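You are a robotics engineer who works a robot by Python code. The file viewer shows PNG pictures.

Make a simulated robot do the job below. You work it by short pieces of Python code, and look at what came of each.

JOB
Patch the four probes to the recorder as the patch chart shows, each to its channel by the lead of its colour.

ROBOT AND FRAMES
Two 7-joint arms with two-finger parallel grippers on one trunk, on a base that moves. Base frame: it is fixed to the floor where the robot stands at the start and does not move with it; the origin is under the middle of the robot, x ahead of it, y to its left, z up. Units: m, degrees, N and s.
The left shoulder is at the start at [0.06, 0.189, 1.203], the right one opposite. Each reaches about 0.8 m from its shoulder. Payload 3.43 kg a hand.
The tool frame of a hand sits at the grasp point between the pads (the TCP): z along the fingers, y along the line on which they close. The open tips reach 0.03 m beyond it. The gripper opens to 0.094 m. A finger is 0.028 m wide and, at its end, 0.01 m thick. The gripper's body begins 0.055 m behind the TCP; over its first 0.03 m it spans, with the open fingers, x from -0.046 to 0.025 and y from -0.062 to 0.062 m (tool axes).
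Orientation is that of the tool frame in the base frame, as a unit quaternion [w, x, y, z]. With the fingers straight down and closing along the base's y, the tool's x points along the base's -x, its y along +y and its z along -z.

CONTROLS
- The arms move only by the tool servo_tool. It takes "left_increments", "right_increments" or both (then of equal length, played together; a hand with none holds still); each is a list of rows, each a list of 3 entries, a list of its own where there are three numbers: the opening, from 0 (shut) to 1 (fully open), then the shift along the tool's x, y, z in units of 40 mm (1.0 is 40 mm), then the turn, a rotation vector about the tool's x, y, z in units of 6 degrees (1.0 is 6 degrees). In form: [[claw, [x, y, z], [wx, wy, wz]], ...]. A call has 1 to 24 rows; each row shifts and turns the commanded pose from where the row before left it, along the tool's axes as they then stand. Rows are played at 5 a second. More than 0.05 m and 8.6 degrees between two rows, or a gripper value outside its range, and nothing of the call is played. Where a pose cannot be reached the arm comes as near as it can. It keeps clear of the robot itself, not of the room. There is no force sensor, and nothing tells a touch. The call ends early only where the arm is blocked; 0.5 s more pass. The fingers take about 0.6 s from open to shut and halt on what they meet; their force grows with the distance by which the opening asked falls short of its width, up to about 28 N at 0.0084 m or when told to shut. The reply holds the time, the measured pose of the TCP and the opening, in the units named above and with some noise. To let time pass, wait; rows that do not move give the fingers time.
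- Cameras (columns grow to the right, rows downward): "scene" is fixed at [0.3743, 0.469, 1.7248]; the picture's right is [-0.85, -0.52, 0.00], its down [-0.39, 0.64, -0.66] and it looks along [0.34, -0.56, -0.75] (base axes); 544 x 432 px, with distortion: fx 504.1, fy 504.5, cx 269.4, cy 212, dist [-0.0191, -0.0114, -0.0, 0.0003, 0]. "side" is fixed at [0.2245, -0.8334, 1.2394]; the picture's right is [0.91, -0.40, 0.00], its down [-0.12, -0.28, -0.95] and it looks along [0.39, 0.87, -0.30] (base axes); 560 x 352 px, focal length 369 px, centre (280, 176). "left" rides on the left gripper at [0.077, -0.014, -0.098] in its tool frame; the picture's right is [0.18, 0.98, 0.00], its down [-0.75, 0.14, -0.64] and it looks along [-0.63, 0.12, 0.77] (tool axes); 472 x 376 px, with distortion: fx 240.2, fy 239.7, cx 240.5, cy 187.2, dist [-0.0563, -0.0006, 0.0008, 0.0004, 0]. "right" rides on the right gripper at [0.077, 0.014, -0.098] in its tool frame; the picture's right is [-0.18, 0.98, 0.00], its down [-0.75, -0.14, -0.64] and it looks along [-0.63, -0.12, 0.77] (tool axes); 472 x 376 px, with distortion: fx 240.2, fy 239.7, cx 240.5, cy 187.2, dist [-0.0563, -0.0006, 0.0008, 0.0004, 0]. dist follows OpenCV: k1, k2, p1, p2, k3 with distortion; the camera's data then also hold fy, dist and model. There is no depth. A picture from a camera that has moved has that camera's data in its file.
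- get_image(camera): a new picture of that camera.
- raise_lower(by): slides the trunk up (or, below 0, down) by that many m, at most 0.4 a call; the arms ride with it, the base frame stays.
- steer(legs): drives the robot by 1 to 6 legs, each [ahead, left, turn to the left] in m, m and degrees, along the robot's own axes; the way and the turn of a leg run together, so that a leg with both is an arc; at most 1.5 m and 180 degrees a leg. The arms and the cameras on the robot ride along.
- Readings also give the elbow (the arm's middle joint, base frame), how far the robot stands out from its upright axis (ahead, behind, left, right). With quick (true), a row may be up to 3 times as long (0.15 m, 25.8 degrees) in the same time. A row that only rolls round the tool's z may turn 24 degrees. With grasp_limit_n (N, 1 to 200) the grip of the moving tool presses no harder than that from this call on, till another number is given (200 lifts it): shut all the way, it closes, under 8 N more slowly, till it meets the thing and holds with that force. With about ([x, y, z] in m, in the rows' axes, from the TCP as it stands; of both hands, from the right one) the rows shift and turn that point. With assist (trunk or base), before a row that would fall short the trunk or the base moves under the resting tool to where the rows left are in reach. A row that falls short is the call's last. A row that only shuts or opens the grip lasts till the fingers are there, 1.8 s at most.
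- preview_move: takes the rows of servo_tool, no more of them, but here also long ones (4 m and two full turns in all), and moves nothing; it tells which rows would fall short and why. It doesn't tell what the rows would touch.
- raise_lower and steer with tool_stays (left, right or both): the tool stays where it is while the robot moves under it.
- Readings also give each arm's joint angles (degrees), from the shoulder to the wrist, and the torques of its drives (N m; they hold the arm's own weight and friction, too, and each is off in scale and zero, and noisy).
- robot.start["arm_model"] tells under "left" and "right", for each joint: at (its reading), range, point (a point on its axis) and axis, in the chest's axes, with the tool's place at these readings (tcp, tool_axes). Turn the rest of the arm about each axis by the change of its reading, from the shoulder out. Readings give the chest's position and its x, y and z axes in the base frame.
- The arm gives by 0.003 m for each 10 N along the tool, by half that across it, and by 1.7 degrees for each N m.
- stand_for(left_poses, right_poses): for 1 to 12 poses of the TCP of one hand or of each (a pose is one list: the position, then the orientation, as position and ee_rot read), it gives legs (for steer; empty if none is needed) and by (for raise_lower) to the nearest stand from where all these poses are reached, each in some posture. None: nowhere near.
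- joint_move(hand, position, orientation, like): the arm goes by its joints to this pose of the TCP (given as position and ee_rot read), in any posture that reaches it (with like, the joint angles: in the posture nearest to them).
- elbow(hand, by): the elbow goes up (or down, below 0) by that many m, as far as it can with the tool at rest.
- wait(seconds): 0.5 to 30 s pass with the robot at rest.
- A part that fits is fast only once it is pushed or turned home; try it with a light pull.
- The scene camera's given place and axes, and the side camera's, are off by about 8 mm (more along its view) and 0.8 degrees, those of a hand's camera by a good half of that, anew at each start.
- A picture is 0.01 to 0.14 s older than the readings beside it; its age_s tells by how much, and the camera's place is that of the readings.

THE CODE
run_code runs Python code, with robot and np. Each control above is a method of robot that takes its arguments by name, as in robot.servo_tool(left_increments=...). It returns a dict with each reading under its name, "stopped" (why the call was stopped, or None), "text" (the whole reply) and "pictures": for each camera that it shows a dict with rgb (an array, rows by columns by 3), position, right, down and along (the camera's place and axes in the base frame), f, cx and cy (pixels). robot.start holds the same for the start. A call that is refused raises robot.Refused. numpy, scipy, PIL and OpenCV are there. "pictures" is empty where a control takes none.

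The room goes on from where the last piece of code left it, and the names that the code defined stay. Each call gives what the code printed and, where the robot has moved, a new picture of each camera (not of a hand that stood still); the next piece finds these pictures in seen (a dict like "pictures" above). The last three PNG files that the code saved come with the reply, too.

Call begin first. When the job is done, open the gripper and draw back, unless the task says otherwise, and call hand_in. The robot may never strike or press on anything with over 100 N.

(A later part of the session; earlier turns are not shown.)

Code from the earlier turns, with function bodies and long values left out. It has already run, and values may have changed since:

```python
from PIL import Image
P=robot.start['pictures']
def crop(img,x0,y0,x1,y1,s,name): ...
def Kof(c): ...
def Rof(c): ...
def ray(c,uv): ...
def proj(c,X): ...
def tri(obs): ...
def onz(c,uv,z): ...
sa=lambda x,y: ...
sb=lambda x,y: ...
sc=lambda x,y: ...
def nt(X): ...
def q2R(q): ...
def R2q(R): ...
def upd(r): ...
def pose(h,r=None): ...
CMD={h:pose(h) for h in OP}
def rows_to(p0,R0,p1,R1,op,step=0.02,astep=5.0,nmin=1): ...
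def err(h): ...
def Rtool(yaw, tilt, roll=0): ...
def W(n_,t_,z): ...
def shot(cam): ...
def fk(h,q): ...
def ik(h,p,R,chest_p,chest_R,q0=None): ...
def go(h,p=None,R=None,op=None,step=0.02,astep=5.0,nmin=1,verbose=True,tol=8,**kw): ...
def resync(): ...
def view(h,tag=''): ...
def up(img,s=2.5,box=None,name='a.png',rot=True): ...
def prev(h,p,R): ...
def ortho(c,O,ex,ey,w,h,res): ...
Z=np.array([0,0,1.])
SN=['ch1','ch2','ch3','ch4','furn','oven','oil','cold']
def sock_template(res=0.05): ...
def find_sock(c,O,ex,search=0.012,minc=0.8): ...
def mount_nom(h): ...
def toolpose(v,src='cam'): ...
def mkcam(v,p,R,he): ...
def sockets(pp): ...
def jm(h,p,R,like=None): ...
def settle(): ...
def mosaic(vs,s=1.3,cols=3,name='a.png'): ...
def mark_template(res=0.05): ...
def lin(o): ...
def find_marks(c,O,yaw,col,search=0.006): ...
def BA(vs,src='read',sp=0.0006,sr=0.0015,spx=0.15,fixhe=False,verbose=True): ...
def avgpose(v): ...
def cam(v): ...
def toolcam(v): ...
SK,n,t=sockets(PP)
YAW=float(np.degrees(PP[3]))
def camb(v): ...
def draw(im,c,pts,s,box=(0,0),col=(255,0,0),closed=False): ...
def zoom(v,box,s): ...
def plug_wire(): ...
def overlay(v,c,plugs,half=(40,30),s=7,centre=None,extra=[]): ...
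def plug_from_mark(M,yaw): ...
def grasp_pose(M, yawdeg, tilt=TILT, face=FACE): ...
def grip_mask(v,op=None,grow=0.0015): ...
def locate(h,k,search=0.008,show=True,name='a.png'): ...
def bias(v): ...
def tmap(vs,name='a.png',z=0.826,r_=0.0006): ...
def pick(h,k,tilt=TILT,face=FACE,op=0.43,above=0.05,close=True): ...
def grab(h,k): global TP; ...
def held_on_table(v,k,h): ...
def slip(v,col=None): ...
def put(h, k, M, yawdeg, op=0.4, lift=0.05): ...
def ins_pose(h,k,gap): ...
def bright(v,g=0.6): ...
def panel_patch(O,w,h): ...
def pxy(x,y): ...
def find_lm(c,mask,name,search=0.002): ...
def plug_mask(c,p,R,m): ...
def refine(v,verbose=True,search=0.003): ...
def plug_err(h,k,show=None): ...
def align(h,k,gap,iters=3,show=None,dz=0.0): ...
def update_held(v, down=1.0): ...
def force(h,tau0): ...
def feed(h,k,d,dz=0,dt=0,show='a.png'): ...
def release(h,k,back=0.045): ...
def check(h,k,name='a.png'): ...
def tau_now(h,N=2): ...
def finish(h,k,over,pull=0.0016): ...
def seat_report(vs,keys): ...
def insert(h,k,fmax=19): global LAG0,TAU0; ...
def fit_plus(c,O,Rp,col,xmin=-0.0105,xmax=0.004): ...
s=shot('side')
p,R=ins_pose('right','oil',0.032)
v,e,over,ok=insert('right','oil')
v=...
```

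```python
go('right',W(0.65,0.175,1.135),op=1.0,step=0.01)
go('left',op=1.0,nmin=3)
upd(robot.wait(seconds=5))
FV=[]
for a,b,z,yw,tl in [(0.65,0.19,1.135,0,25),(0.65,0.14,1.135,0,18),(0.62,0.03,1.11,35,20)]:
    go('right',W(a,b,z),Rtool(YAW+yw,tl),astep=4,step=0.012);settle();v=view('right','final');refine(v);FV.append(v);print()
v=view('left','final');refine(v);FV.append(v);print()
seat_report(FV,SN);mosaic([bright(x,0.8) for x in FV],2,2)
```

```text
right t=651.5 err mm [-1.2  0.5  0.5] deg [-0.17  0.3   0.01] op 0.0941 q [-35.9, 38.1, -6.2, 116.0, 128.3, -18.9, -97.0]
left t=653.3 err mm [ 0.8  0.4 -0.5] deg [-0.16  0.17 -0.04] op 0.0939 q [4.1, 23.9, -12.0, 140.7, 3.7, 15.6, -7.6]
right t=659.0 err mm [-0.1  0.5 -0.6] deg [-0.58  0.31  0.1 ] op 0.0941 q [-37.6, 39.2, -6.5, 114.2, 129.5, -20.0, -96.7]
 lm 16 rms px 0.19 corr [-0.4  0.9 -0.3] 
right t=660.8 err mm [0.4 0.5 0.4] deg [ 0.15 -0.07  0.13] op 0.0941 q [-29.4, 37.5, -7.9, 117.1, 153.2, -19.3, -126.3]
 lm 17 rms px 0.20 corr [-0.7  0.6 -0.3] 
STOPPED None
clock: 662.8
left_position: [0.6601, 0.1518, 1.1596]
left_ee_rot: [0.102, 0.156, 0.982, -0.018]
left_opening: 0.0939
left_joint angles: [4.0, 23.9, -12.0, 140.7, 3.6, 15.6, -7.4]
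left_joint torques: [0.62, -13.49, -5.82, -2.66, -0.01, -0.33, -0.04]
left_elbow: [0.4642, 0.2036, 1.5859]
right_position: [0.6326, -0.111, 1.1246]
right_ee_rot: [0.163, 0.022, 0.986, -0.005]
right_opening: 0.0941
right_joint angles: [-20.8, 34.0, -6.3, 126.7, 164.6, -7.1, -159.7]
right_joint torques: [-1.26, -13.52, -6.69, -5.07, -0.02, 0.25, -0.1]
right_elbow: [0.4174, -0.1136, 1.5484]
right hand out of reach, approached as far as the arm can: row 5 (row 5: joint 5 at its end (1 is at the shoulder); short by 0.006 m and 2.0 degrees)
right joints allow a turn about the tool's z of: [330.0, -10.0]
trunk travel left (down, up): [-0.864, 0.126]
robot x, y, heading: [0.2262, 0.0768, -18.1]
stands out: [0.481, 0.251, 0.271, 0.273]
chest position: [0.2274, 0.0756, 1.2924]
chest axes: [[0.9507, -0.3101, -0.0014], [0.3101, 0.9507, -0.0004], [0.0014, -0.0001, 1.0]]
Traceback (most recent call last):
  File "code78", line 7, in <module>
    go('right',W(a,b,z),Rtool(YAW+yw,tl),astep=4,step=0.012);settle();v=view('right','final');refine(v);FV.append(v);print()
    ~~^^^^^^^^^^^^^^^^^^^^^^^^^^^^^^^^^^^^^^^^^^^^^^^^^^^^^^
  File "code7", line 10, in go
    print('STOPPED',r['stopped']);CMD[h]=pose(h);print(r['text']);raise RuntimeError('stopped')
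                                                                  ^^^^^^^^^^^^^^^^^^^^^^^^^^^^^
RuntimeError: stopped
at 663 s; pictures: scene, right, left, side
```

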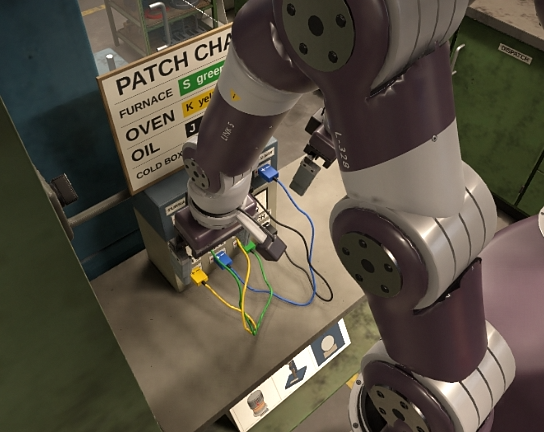

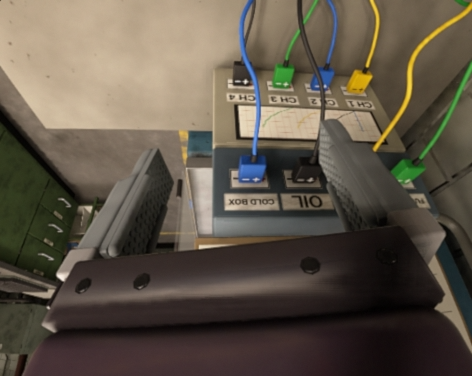

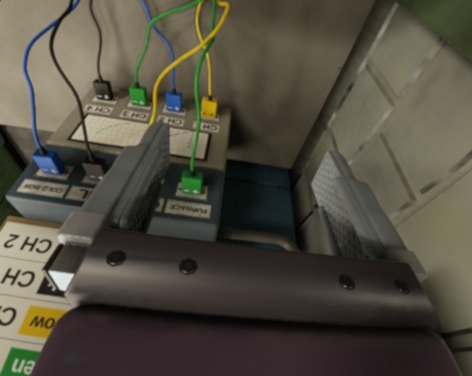

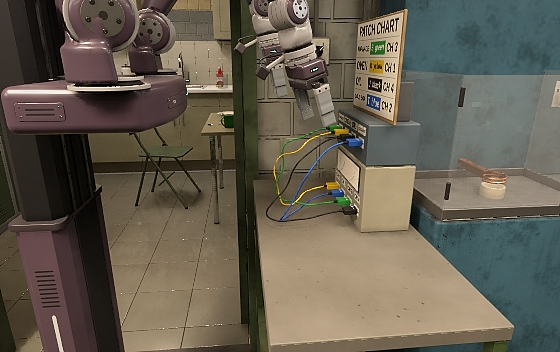

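```python
settle()
for h in ('right','left'):
    v=view(h,'final');refine(v);FV.append(v);print()
seat_report(FV,SN);mosaic([bright(x,0.8) for x in FV],2,2)
r=upd(robot.steer(legs=[[-0.18,-0.11,0]]));resync();print(r['stopped'],nt(pose('left')[0]),nt(pose('right')[0]))
upd(robot.wait(seconds=5))
s=shot('scene');up(s['rgb'],4,(40,0,360,350),'b.png',False)
s2=shot('side')
A=Image.new('RGB',(1400,1150))
A.paste(up(P['side']['rgb'],5,(280,0,420,230),None,False),(0,0));A.paste(up(s2['rgb'],5,(280,0,420,230),None,False),(700,0));A.save('c.png')
```

```text
lm 12 rms px 0.21 corr [-0.5  0.4 -0.4] 
 lm 7 rms px 0.19 corr [-0.1  0.2 -0.2] 
ch1 yelR [[-0.2, 0.5], [-0.0, 0.5], [0.3, 0.4]] [-0.1  0.4  0.3]
ch2 bluL [[-0.2, 0.1], [-0.4, -0.1], [0.1, 0.1]] [-0.   0.1 -0.2]
ch3 grnL [[-0.3, -0.1], [-0.3, -0.2], [-0.0, 0.3]] [ 0.2 -0.  -0.7]
ch4 blkL [[-0.5, 0.2], [-0.4, 0.1], [-0.4, -0.1], [0.2, 0.5]] [ 0.3  0.  -0.9]
furn grnR [[-0.0, 0.5], [0.2, -0.0]] [-0.5  0.1  0.5]
oven yelL [[0.2, 0.1]] None
oil blkR [[-0.1, -0.2], [0.0, -0.0]] [-0.5 -0.1  0.3]
cold bluR [[0.1, -0.3], [0.3, 0.0], [0.2, 0.2]] [ 0.4 -0.1 -0.1]
None [0.3995 0.2401 1.1601] [ 0.4556 -0.0179  1.1243]
at 671 s; pictures: scene, right, left, side, a.png, b.png, c.png
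```

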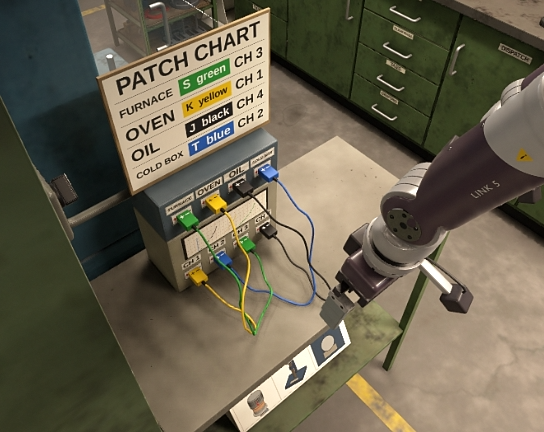

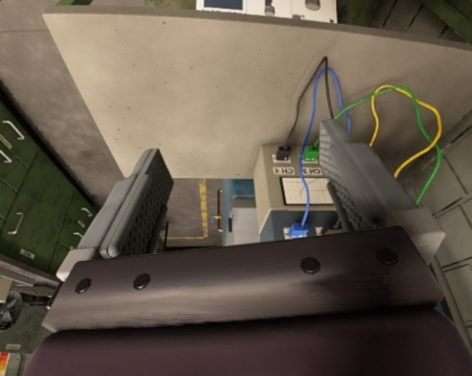

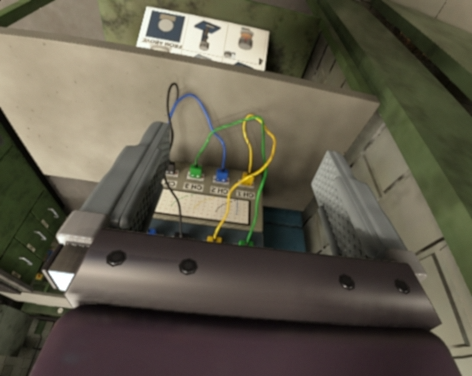

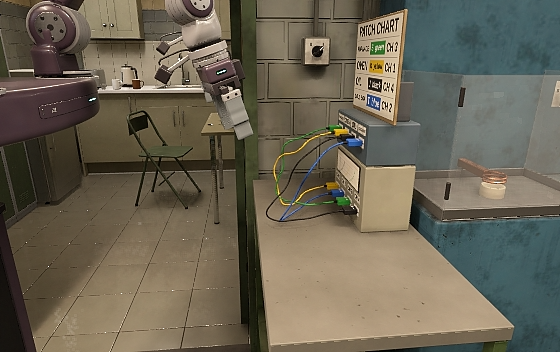

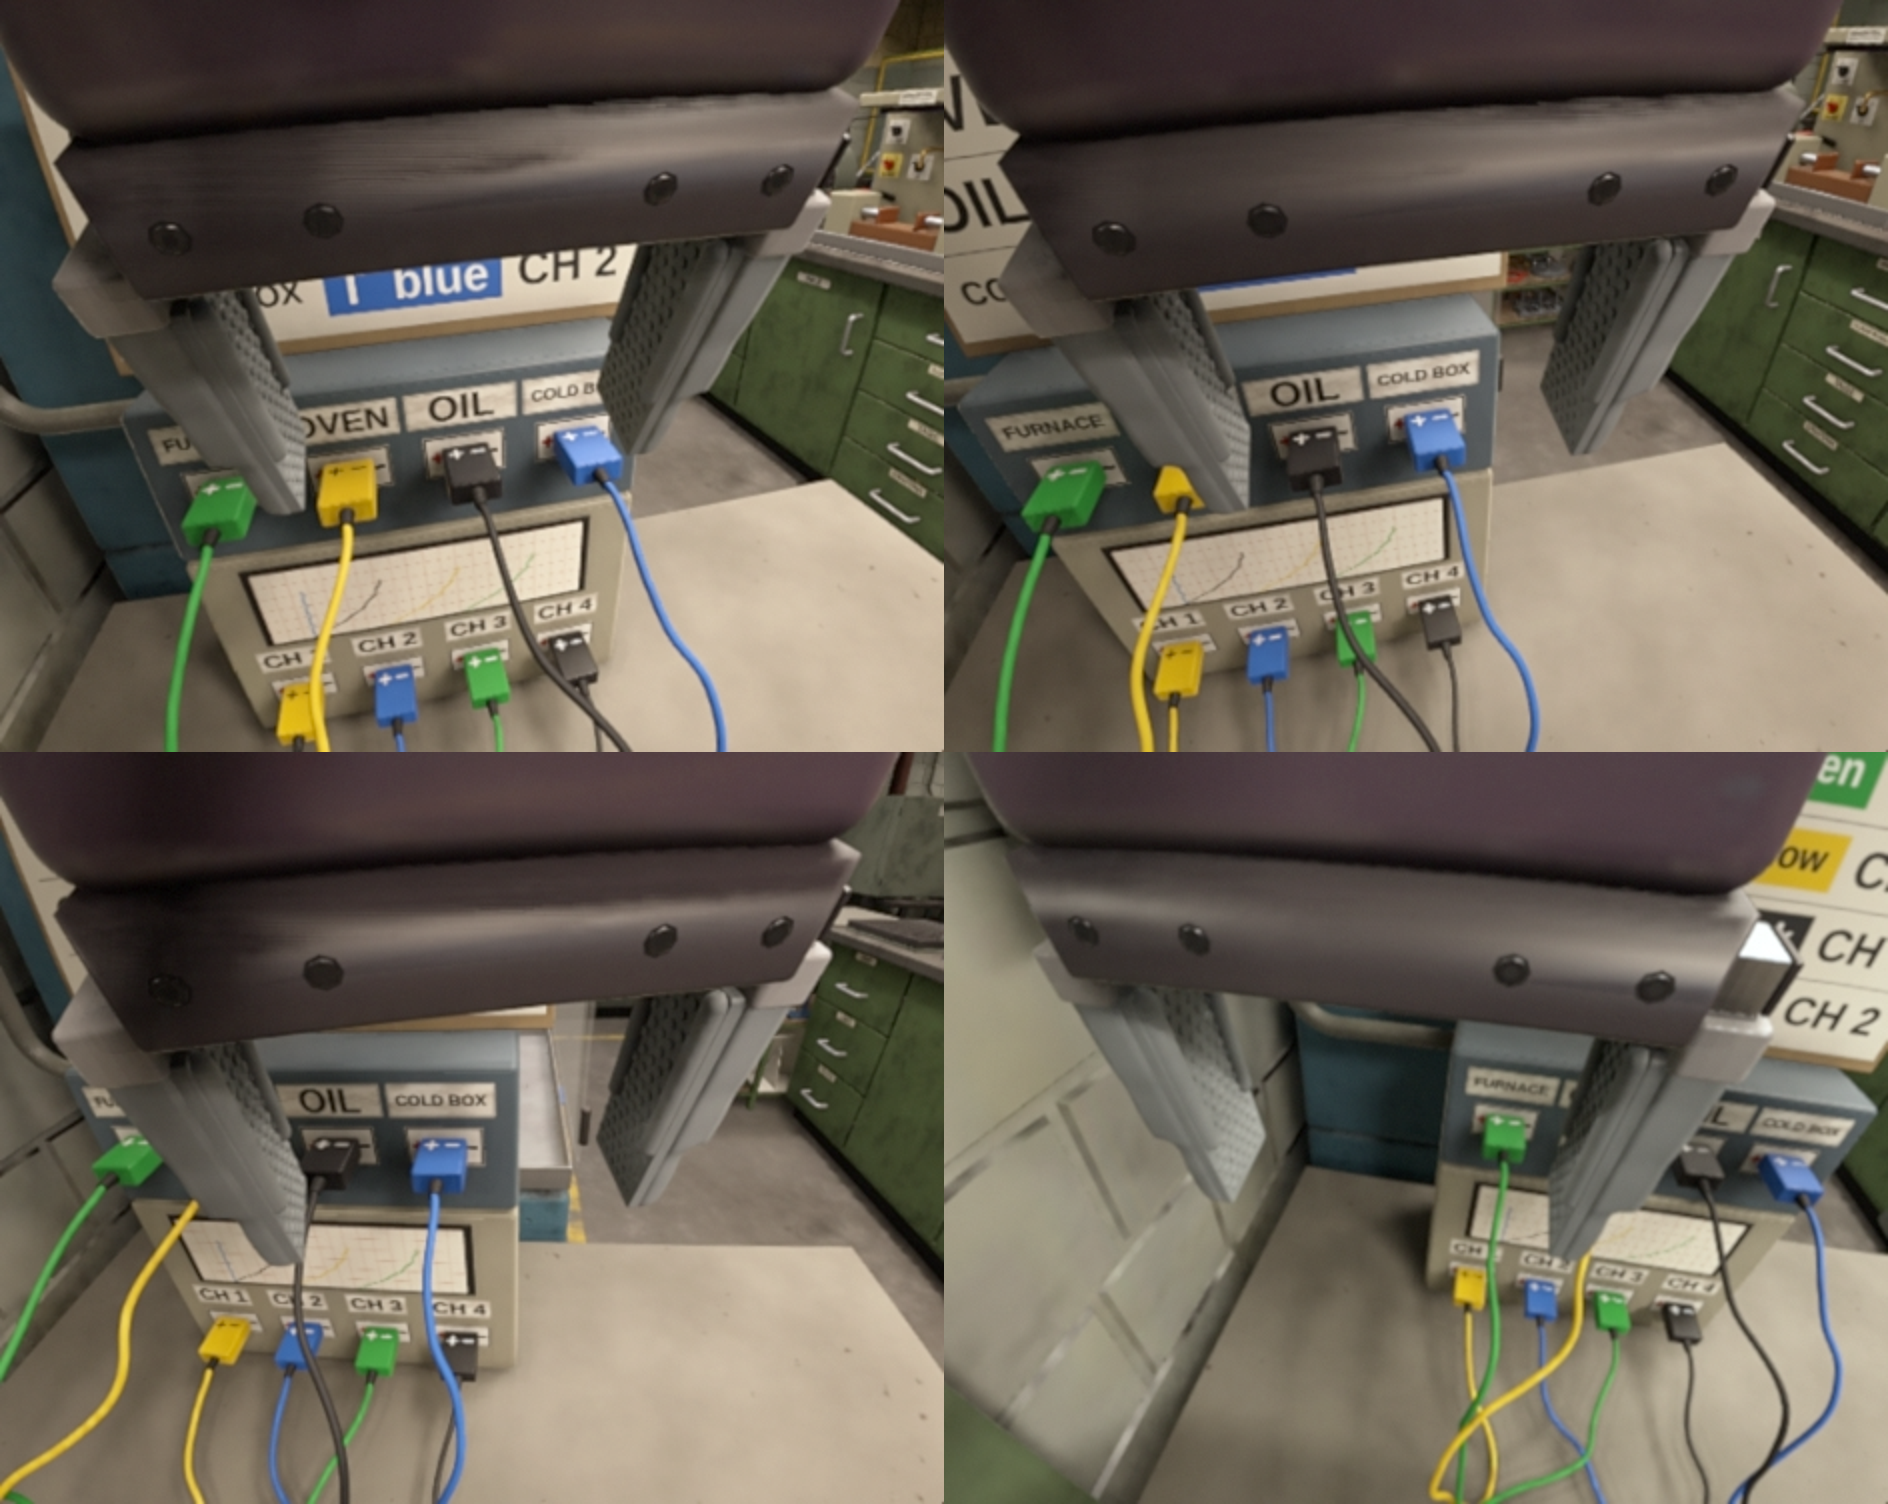

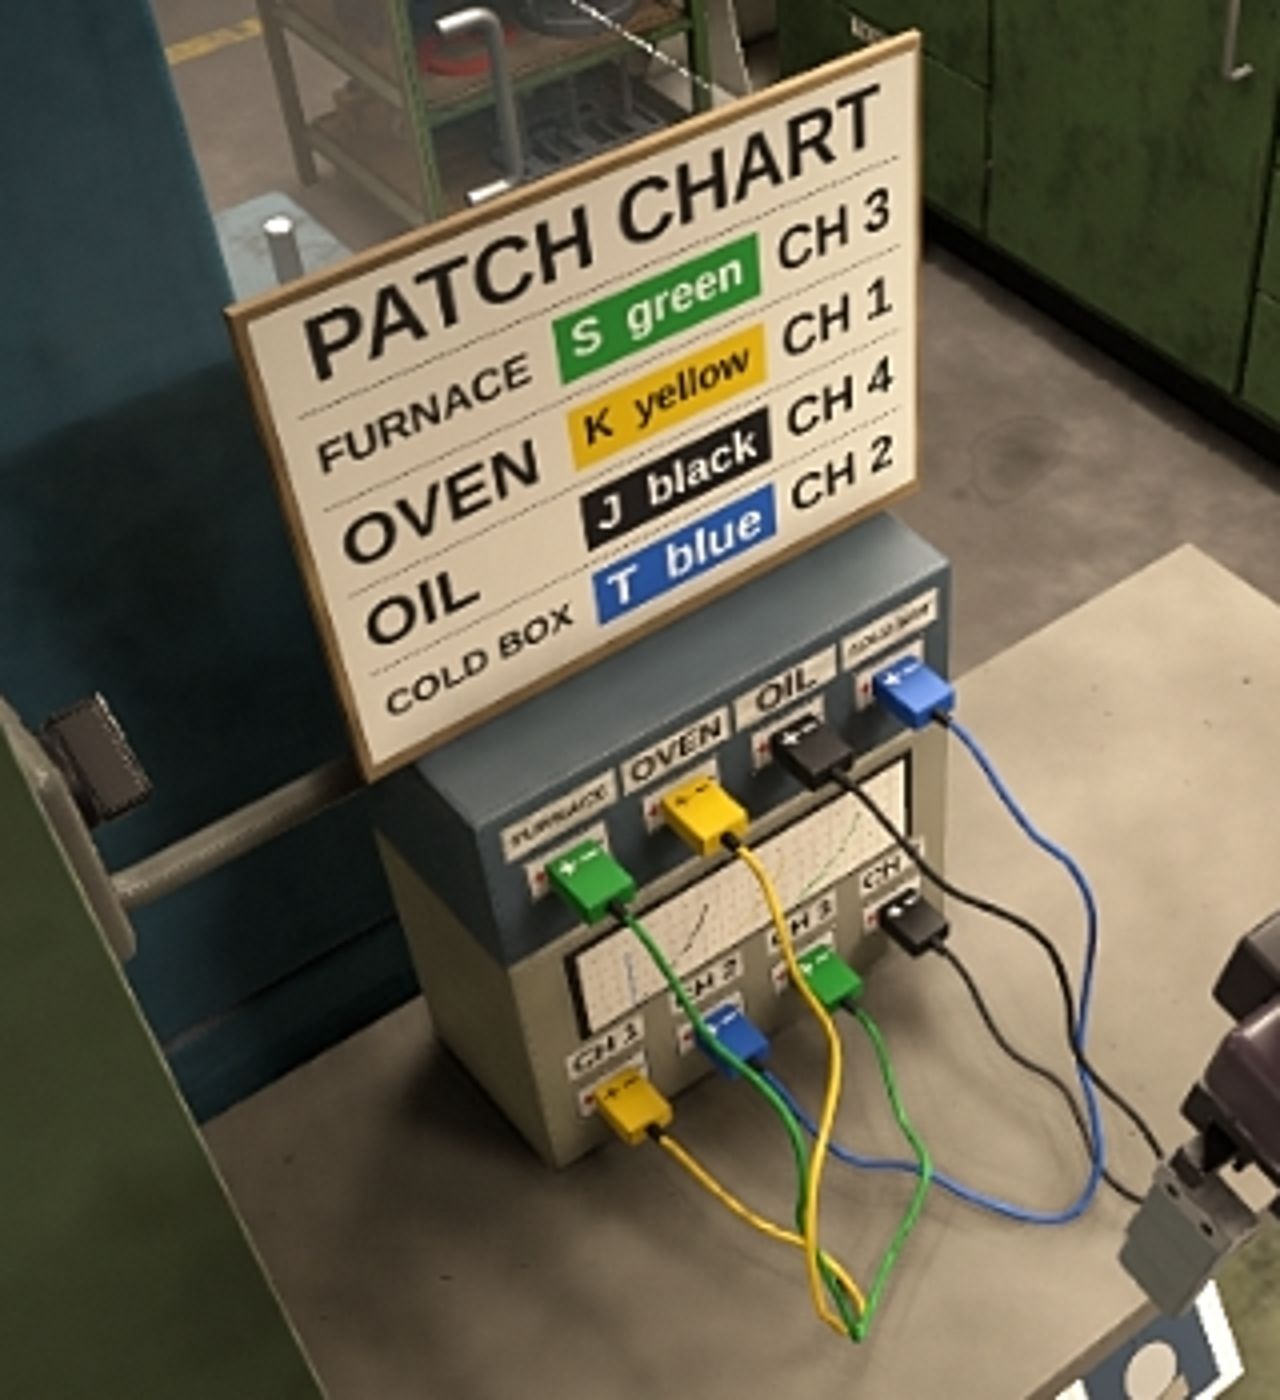

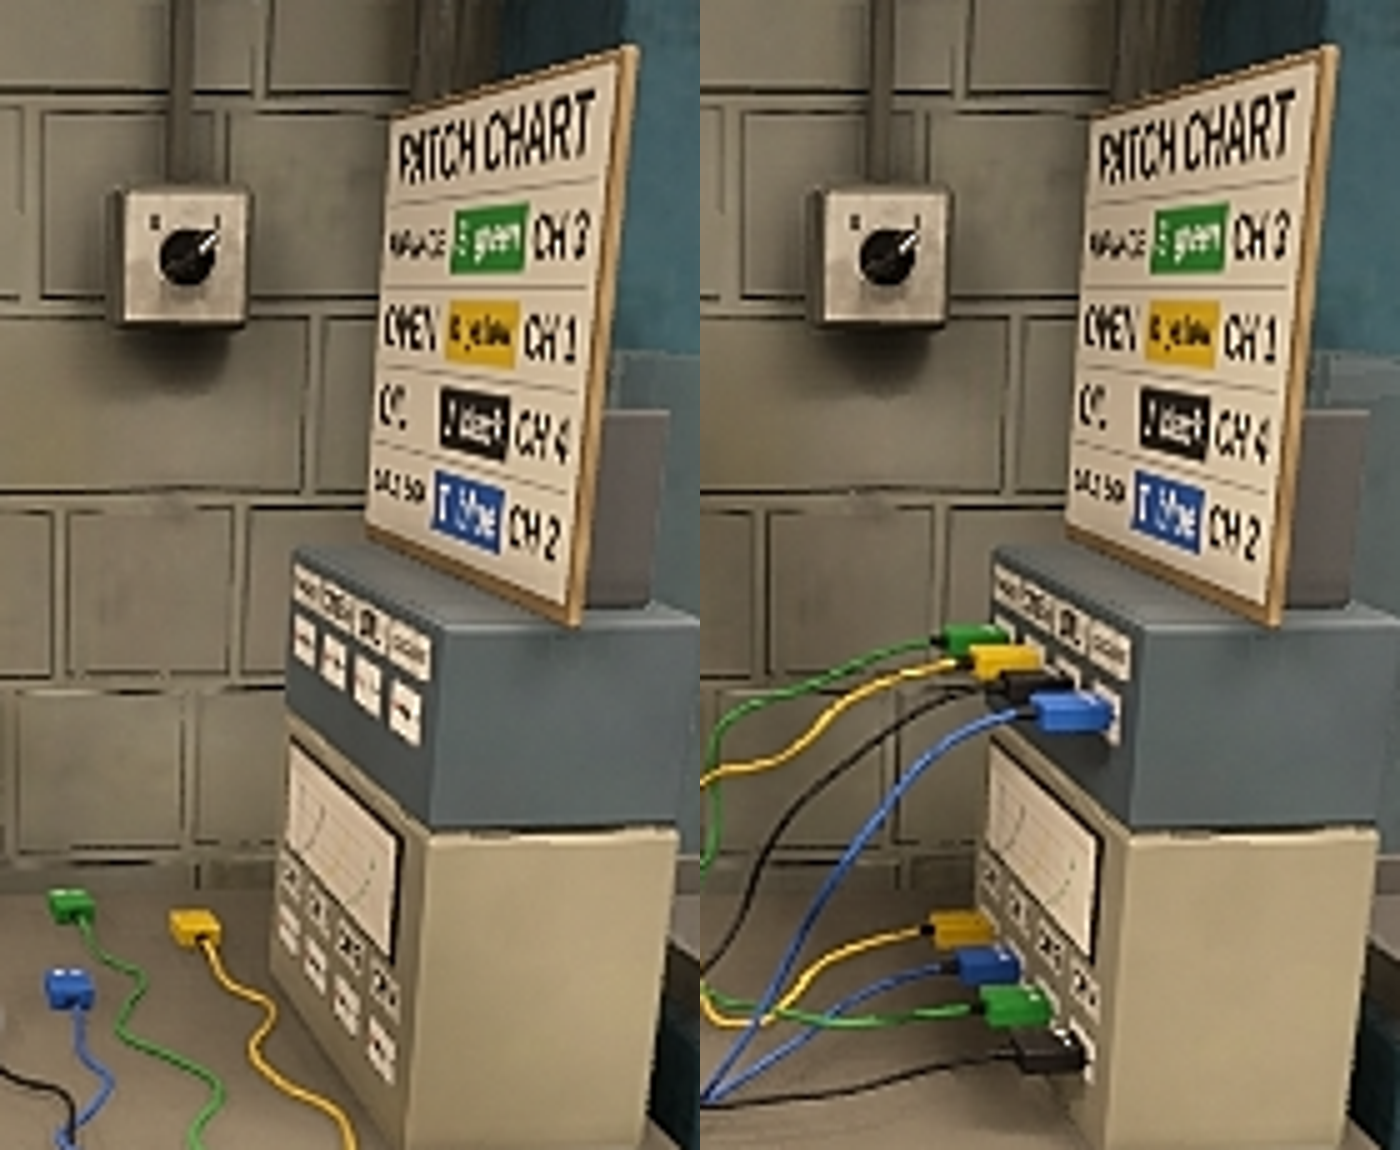

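Request:
hand_in()

```text
Handed in.
```

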